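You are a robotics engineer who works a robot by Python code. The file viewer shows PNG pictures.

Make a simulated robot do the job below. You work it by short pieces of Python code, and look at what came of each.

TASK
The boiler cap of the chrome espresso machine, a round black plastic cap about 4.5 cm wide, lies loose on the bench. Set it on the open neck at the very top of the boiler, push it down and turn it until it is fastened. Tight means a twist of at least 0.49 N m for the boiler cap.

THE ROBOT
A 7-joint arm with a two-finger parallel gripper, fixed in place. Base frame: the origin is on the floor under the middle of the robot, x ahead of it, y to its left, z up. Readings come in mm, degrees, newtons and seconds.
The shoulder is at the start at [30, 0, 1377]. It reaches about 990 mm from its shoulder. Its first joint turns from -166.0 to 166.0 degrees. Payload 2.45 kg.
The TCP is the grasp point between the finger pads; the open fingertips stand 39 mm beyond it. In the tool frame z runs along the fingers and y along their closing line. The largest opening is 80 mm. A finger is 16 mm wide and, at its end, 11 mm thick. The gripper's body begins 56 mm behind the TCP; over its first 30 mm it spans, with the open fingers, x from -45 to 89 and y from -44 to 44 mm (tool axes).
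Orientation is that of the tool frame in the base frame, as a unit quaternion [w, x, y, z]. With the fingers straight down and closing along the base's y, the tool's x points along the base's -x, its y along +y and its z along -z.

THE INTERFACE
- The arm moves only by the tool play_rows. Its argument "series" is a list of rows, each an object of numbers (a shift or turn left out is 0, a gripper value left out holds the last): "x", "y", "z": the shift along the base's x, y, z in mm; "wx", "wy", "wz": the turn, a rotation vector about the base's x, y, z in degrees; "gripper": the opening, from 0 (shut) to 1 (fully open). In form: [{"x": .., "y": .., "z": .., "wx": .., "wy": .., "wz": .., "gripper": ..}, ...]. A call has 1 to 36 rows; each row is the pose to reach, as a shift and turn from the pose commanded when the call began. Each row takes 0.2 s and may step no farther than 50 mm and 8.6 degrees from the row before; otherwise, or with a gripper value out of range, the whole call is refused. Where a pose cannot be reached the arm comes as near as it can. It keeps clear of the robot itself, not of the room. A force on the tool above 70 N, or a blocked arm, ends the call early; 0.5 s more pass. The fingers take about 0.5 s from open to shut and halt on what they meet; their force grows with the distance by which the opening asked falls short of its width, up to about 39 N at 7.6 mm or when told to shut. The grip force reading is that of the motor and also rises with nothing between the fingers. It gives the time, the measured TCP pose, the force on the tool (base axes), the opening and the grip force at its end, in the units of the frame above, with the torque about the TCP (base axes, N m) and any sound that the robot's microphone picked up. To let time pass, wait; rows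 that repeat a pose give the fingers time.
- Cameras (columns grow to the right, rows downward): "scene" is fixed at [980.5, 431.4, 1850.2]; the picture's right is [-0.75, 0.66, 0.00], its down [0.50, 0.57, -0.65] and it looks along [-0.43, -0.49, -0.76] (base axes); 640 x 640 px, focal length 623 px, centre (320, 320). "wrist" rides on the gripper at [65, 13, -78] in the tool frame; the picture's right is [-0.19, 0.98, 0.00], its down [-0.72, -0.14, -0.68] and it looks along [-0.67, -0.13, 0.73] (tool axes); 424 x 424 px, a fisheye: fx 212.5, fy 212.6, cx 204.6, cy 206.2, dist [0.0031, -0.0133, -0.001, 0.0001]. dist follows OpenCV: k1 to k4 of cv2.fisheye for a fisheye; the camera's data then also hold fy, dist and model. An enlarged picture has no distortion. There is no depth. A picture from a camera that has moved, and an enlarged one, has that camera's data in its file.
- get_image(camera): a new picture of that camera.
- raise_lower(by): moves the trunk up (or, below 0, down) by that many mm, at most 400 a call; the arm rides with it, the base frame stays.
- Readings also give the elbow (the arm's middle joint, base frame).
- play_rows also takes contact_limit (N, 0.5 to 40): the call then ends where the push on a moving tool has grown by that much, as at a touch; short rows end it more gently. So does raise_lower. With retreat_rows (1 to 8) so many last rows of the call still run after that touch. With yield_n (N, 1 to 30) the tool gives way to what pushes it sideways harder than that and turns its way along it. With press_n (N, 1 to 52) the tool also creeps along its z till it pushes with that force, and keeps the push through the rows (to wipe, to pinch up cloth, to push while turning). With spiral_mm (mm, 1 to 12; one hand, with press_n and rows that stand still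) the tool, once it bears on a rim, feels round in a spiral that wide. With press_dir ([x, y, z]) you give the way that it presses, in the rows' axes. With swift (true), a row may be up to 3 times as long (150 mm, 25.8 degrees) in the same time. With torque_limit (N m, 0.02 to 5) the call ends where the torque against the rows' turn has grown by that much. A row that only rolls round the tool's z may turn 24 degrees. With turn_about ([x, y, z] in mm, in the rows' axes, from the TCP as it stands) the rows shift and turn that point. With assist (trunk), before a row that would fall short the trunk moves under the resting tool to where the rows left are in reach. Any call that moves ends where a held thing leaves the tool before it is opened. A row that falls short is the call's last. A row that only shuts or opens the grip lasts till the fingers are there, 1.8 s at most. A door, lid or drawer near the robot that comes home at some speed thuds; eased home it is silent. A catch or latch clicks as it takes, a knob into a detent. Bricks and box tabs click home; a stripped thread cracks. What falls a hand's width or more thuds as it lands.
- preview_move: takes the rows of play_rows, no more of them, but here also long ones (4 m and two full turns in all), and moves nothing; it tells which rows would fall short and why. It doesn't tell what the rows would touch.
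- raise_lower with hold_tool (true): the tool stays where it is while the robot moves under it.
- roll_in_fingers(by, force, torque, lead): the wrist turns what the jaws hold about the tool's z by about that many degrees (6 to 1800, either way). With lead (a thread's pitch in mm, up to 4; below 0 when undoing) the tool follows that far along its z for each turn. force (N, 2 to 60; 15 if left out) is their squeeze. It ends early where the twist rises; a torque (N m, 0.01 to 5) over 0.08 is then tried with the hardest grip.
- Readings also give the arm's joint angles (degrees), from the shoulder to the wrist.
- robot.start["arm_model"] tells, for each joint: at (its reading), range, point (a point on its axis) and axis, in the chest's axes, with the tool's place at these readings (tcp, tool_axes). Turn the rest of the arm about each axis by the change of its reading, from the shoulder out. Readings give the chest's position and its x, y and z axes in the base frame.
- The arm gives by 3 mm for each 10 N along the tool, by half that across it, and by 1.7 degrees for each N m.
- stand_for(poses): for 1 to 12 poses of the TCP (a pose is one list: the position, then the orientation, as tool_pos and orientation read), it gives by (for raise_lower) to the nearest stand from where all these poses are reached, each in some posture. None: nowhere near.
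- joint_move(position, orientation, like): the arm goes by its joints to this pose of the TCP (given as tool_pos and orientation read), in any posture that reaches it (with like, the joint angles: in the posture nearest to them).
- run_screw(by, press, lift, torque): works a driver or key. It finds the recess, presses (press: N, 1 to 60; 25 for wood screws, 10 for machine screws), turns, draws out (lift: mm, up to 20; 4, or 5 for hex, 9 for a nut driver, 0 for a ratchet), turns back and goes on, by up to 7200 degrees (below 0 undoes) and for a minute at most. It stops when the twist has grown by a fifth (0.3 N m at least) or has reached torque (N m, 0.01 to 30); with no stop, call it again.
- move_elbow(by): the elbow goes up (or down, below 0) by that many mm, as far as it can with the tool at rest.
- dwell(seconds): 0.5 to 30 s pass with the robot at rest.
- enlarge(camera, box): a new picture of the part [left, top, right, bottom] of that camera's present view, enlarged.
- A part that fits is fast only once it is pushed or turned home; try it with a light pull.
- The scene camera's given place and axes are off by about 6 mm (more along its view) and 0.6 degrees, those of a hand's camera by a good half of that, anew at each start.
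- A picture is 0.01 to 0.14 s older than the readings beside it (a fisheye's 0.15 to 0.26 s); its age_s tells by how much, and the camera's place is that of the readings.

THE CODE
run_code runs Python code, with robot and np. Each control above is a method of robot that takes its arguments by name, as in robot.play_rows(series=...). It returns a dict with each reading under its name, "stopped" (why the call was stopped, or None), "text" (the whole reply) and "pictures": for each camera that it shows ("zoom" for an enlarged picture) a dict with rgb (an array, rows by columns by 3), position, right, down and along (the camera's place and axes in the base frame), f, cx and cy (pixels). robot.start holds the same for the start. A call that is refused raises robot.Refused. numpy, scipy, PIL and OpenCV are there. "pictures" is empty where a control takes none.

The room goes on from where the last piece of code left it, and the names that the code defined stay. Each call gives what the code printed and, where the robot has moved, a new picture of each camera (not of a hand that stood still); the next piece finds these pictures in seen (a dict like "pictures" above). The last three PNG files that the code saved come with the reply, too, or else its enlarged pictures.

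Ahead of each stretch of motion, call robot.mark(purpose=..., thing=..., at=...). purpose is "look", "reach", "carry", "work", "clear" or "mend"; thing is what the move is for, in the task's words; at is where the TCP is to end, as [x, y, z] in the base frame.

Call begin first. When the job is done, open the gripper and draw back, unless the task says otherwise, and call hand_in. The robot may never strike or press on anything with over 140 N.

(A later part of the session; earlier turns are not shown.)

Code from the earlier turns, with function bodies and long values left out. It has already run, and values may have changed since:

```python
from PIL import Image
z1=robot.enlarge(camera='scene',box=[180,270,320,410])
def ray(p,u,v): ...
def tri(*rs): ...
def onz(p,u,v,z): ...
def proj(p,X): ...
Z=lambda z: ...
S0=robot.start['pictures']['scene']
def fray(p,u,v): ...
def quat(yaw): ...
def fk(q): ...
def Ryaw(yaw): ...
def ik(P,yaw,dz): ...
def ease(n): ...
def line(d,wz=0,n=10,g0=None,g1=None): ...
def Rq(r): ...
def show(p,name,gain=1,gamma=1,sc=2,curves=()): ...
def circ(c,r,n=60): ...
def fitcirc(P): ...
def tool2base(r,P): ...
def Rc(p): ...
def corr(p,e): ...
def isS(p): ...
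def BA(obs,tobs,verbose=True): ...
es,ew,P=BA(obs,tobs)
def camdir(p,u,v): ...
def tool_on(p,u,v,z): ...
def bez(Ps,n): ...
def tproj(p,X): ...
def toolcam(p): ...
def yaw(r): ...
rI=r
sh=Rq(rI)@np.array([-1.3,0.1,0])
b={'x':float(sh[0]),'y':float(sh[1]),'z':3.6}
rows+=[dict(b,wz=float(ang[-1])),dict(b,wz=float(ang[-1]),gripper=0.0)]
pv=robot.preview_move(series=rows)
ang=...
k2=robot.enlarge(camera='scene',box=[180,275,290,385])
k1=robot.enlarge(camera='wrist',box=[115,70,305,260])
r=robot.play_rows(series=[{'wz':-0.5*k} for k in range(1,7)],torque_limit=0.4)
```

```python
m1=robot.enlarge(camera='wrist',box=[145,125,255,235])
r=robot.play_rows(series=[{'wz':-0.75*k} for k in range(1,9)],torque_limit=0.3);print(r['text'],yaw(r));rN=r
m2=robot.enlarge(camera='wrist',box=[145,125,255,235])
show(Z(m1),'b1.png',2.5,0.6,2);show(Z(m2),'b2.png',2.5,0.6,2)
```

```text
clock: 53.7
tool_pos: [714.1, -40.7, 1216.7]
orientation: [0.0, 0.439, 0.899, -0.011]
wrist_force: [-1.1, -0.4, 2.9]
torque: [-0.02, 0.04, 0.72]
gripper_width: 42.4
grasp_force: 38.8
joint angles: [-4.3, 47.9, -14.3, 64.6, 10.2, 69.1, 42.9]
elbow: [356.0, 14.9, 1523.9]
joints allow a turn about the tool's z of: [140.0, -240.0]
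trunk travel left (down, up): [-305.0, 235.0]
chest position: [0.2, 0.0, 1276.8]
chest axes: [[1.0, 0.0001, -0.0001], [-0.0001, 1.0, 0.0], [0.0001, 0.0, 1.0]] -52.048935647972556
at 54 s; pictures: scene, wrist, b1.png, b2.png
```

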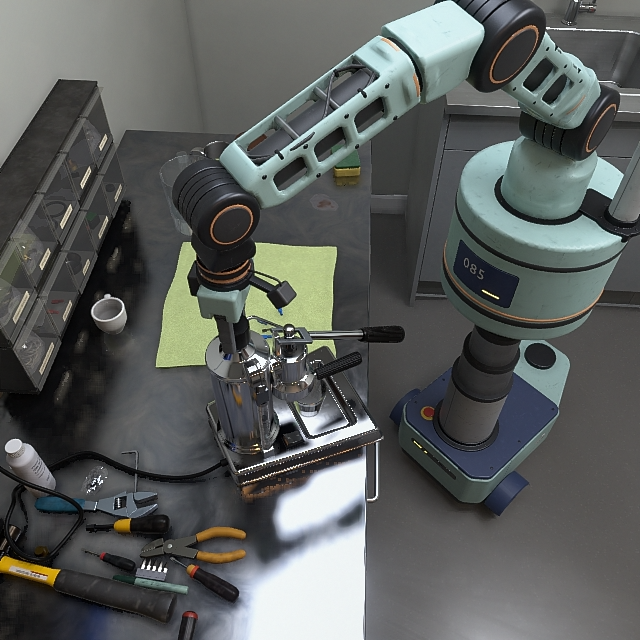

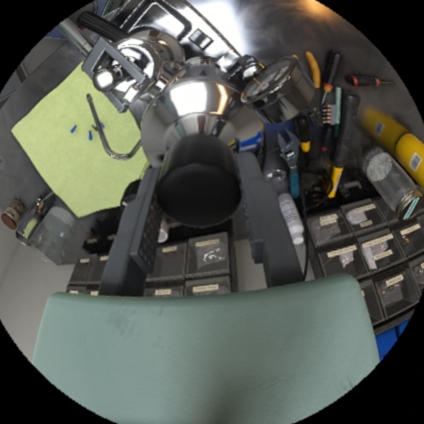

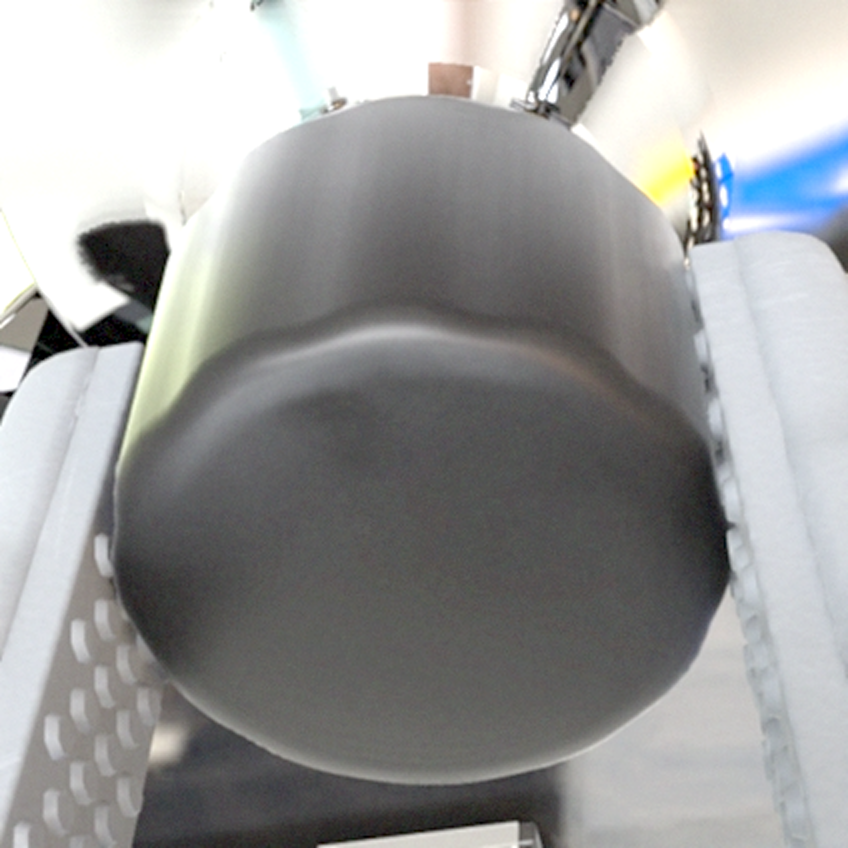

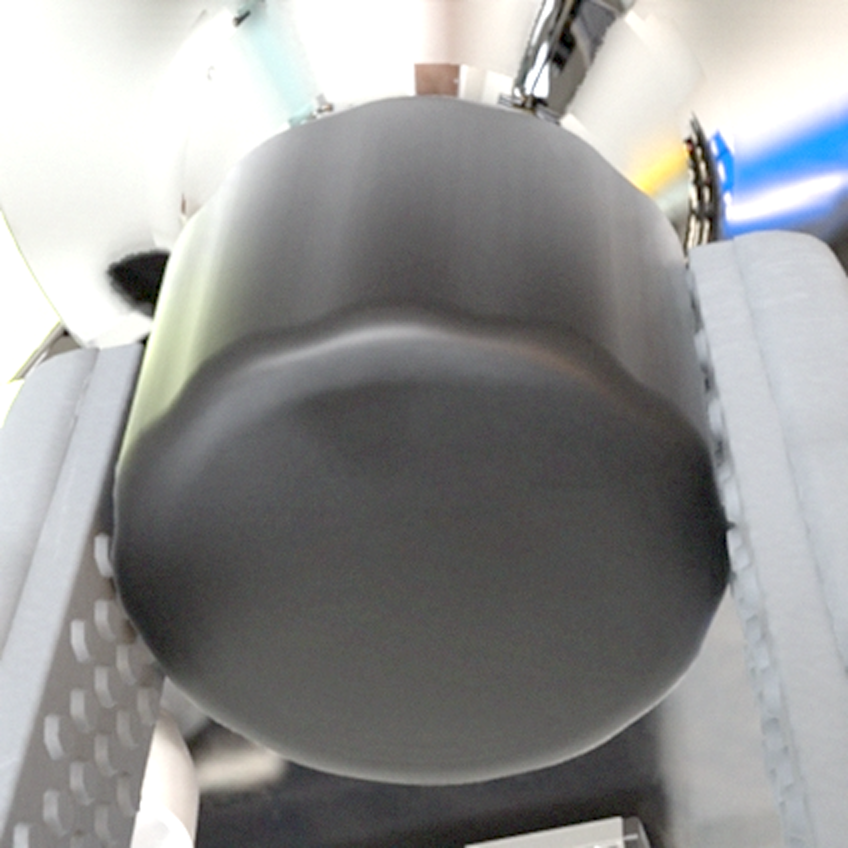

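```python
robot.mark(purpose='work',thing='boiler cap',at=[714,-40.8,1217])
r=robot.play_rows(series=[{'z':2},{'z':3.5},{'z':3.5}]);print(r['text'])
if r['wrist_force'][2]<-3:
    robot.mark(purpose='clear',thing='boiler cap',at=[690,-41,1335])
    rows=[{'gripper':0.66}]
    B,s=bez([[0,0,0],[0,0,60],[0,0,90],[-25,0,115]],8)
    rows+=[{'x':float(b[0]),'z':float(b[2]),'gripper':float(0.66+0.34*np.clip((b[2]-25)/70,0,1))} for b in B]
    r=robot.play_rows(series=rows);print(r['text'])
    n1=robot.enlarge(camera='scene',box=[180,270,320,410])
    n2=robot.enlarge(camera='wrist',box=[140,70,270,200])
    S1=robot.get_image(camera='scene')['pictures']['scene']
    Image.fromarray(np.hstack([Z(z1)['rgb'],Z(n1)['rgb']])).save('b1.png')
    show(Z(n2),'b2.png',1.2,0.7,2)
    Image.fromarray(np.clip(np.abs(S1['rgb'].astype(int)-S0['rgb'].astype(int))*3,0,255).astype(np.uint8)).save('diff.png')
```

```text
clock: 54.9
tool_pos: [714.2, -40.5, 1216.7]
orientation: [0.0, 0.44, 0.898, -0.01]
wrist_force: [0.9, -0.8, -1.0]
torque: [-0.04, 0.04, 0.72]
gripper_width: 42.4
grasp_force: 39.3
joint angles: [-4.4, 47.7, -14.3, 64.8, 10.1, 69.1, 43.1]
elbow: [357.9, 14.9, 1521.1]
joints allow a turn about the tool's z of: [140.0, -240.0]
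trunk travel left (down, up): [-305.0, 235.0]
chest position: [0.9, 0.3, 1276.8]
chest axes: [[1.0, 0.0001, -0.0007], [-0.0001, 1.0, 0.0001], [0.0007, -0.0001, 1.0]]
at 55 s; pictures: scene, wrist
```

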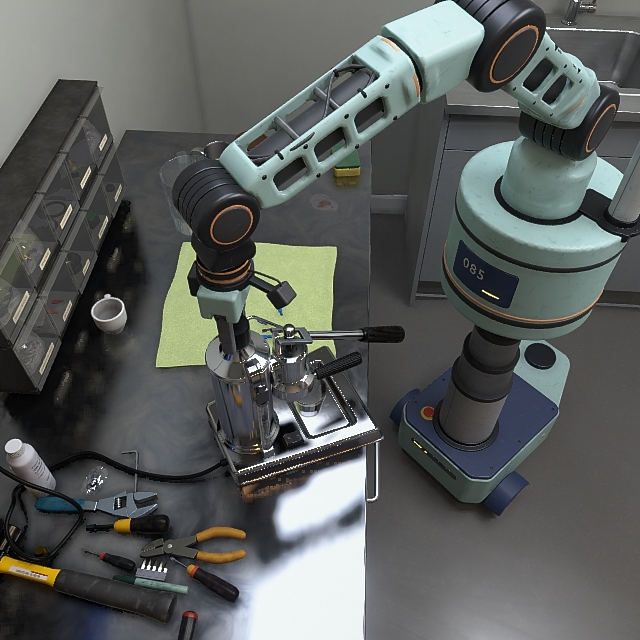

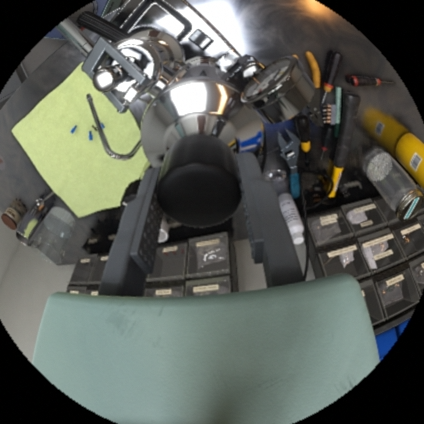

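```python
robot.mark(purpose='work',thing='boiler cap',at=[714,-40.8,1217])
r=robot.play_rows(series=[{'z':2},{'z':3.0}]);print(r['text'])
if r['tool_pos'][2]<1219 and r['wrist_force'][2]<-2:
    robot.mark(purpose='clear',thing='boiler cap',at=[690,-41,1335])
    rows=[{'gripper':0.66}]
    B,s=bez([[0,0,0],[0,0,60],[0,0,90],[-25,0,115]],8)
    rows+=[{'x':float(b[0]),'z':float(b[2]),'gripper':float(min(1,0.66+0.34*np.clip((b[2]-25)/70,0,1)))} for b in B]
    r=robot.play_rows(series=rows);print(r['text'])
    n1=robot.enlarge(camera='scene',box=[180,270,320,410])
    n2=robot.enlarge(camera='wrist',box=[140,70,270,200])
    S1=robot.get_image(camera='scene')['pictures']['scene']
    Image.fromarray(np.hstack([Z(z1)['rgb'],Z(n1)['rgb']])).save('b1.png')
    show(Z(n2),'b2.png',1.2,0.7,2)
    Image.fromarray(np.clip(np.abs(S1['rgb'].astype(int)-S0['rgb'].astype(int))*3,0,255).astype(np.uint8)).save('diff.png')
```

```text
clock: 55.5
tool_pos: [714.2, -40.4, 1216.8]
orientation: [-0.001, 0.44, 0.898, -0.011]
wrist_force: [-1.3, 0.0, -6.1]
torque: [-0.06, 0.0, 0.72]
gripper_width: 42.4
grasp_force: 38.3
joint angles: [-4.4, 47.8, -14.3, 64.7, 10.1, 69.2, 43.2]
elbow: [357.9, 14.9, 1521.1]
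joints allow a turn about the tool's z of: [140.0, -240.0]
trunk travel left (down, up): [-305.0, 235.0]
chest position: [1.0, 0.4, 1276.8]
chest axes: [[1.0, 0.0002, -0.0008], [-0.0002, 1.0, 0.0], [0.0008, 0.0, 1.0]]
clock: 58.6
tool_pos: [688.6, -43.2, 1337.2]
orientation: [0.0, 0.45, 0.893, -0.008]
wrist_force: [0.1, 1.8, -0.3]
torque: [0.0, 0.01, 0.02]
gripper_width: 80.0
grasp_force: 0.1
joint angles: [-4.6, 39.4, -15.3, 61.5, 9.0, 80.5, 44.5]
elbow: [316.4, 11.7, 1565.0]
joints allow a turn about the tool's z of: [140.0, -240.0]
trunk travel left (down, up): [-305.0, 235.0]
chest position: [0.4, 0.4, 1276.9]
chest axes: [[1.0, 0.0001, -0.0003], [-0.0001, 1.0, 0.0], [0.0003, 0.0, 1.0]]
at 59 s; pictures: scene, wrist, b1.png, b2.png, diff.png
```

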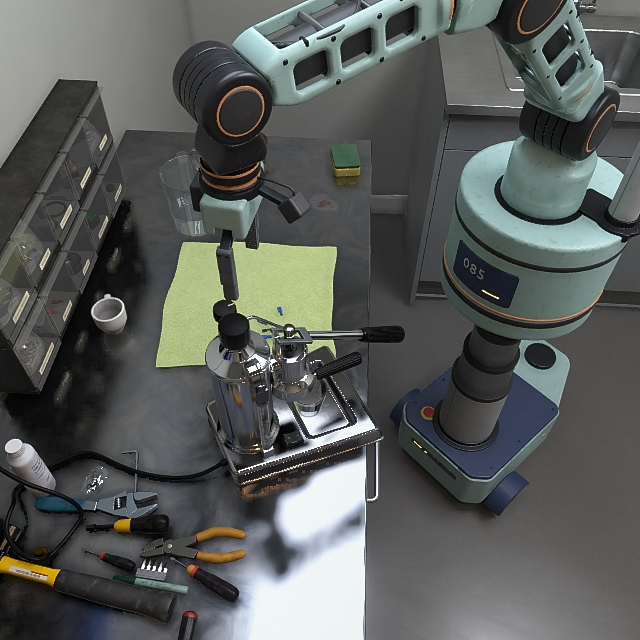

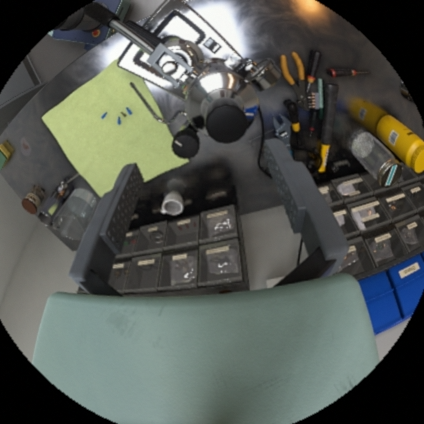

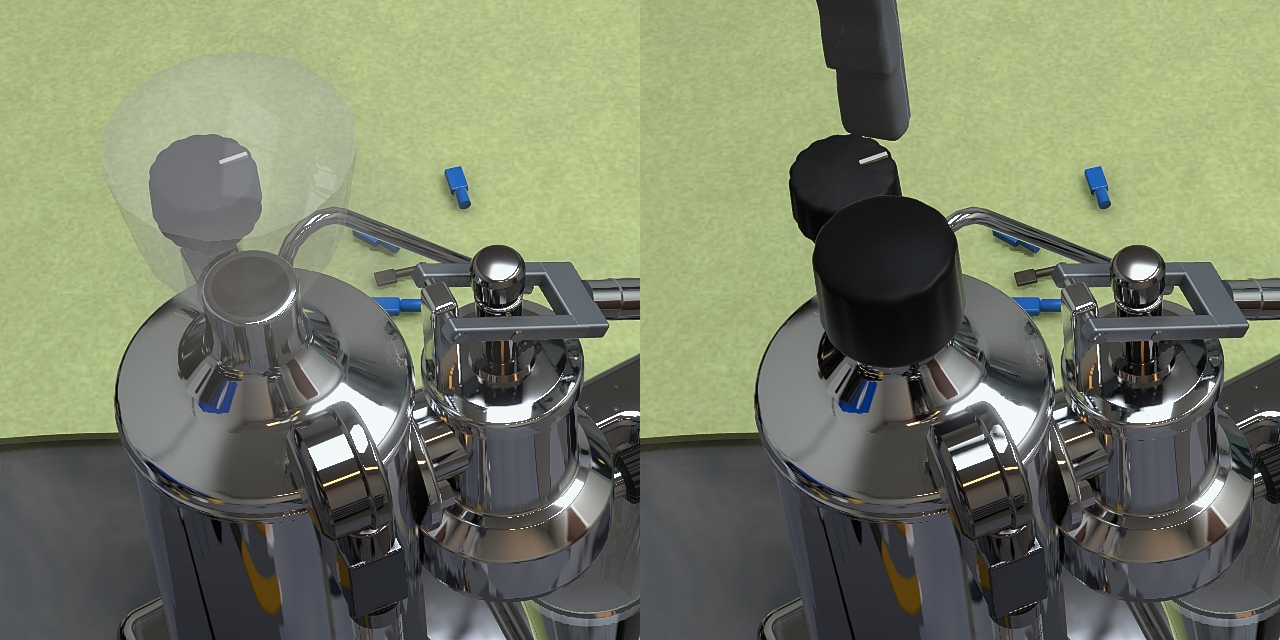

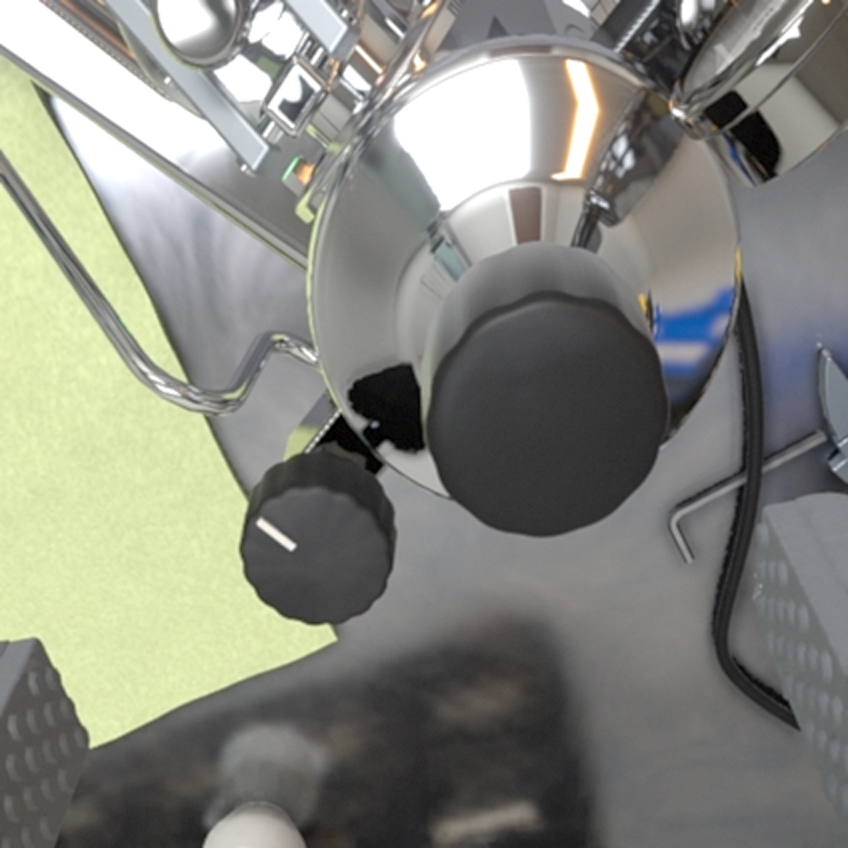

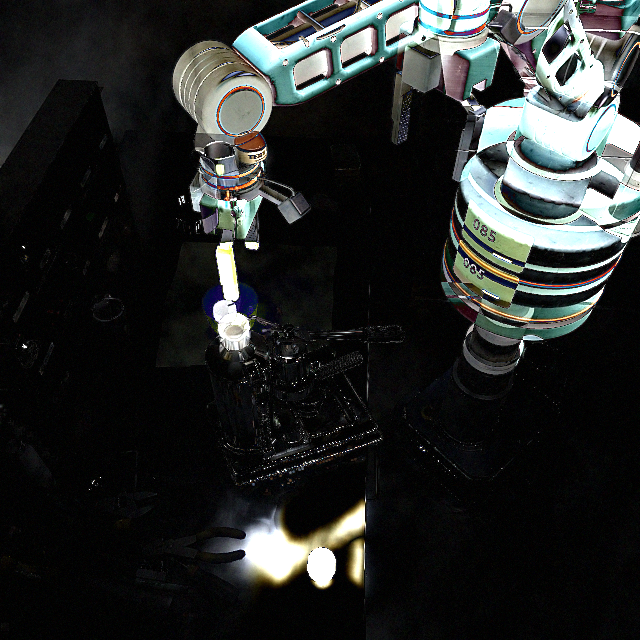

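Request:
hand_in()

```text
Handed in.
```

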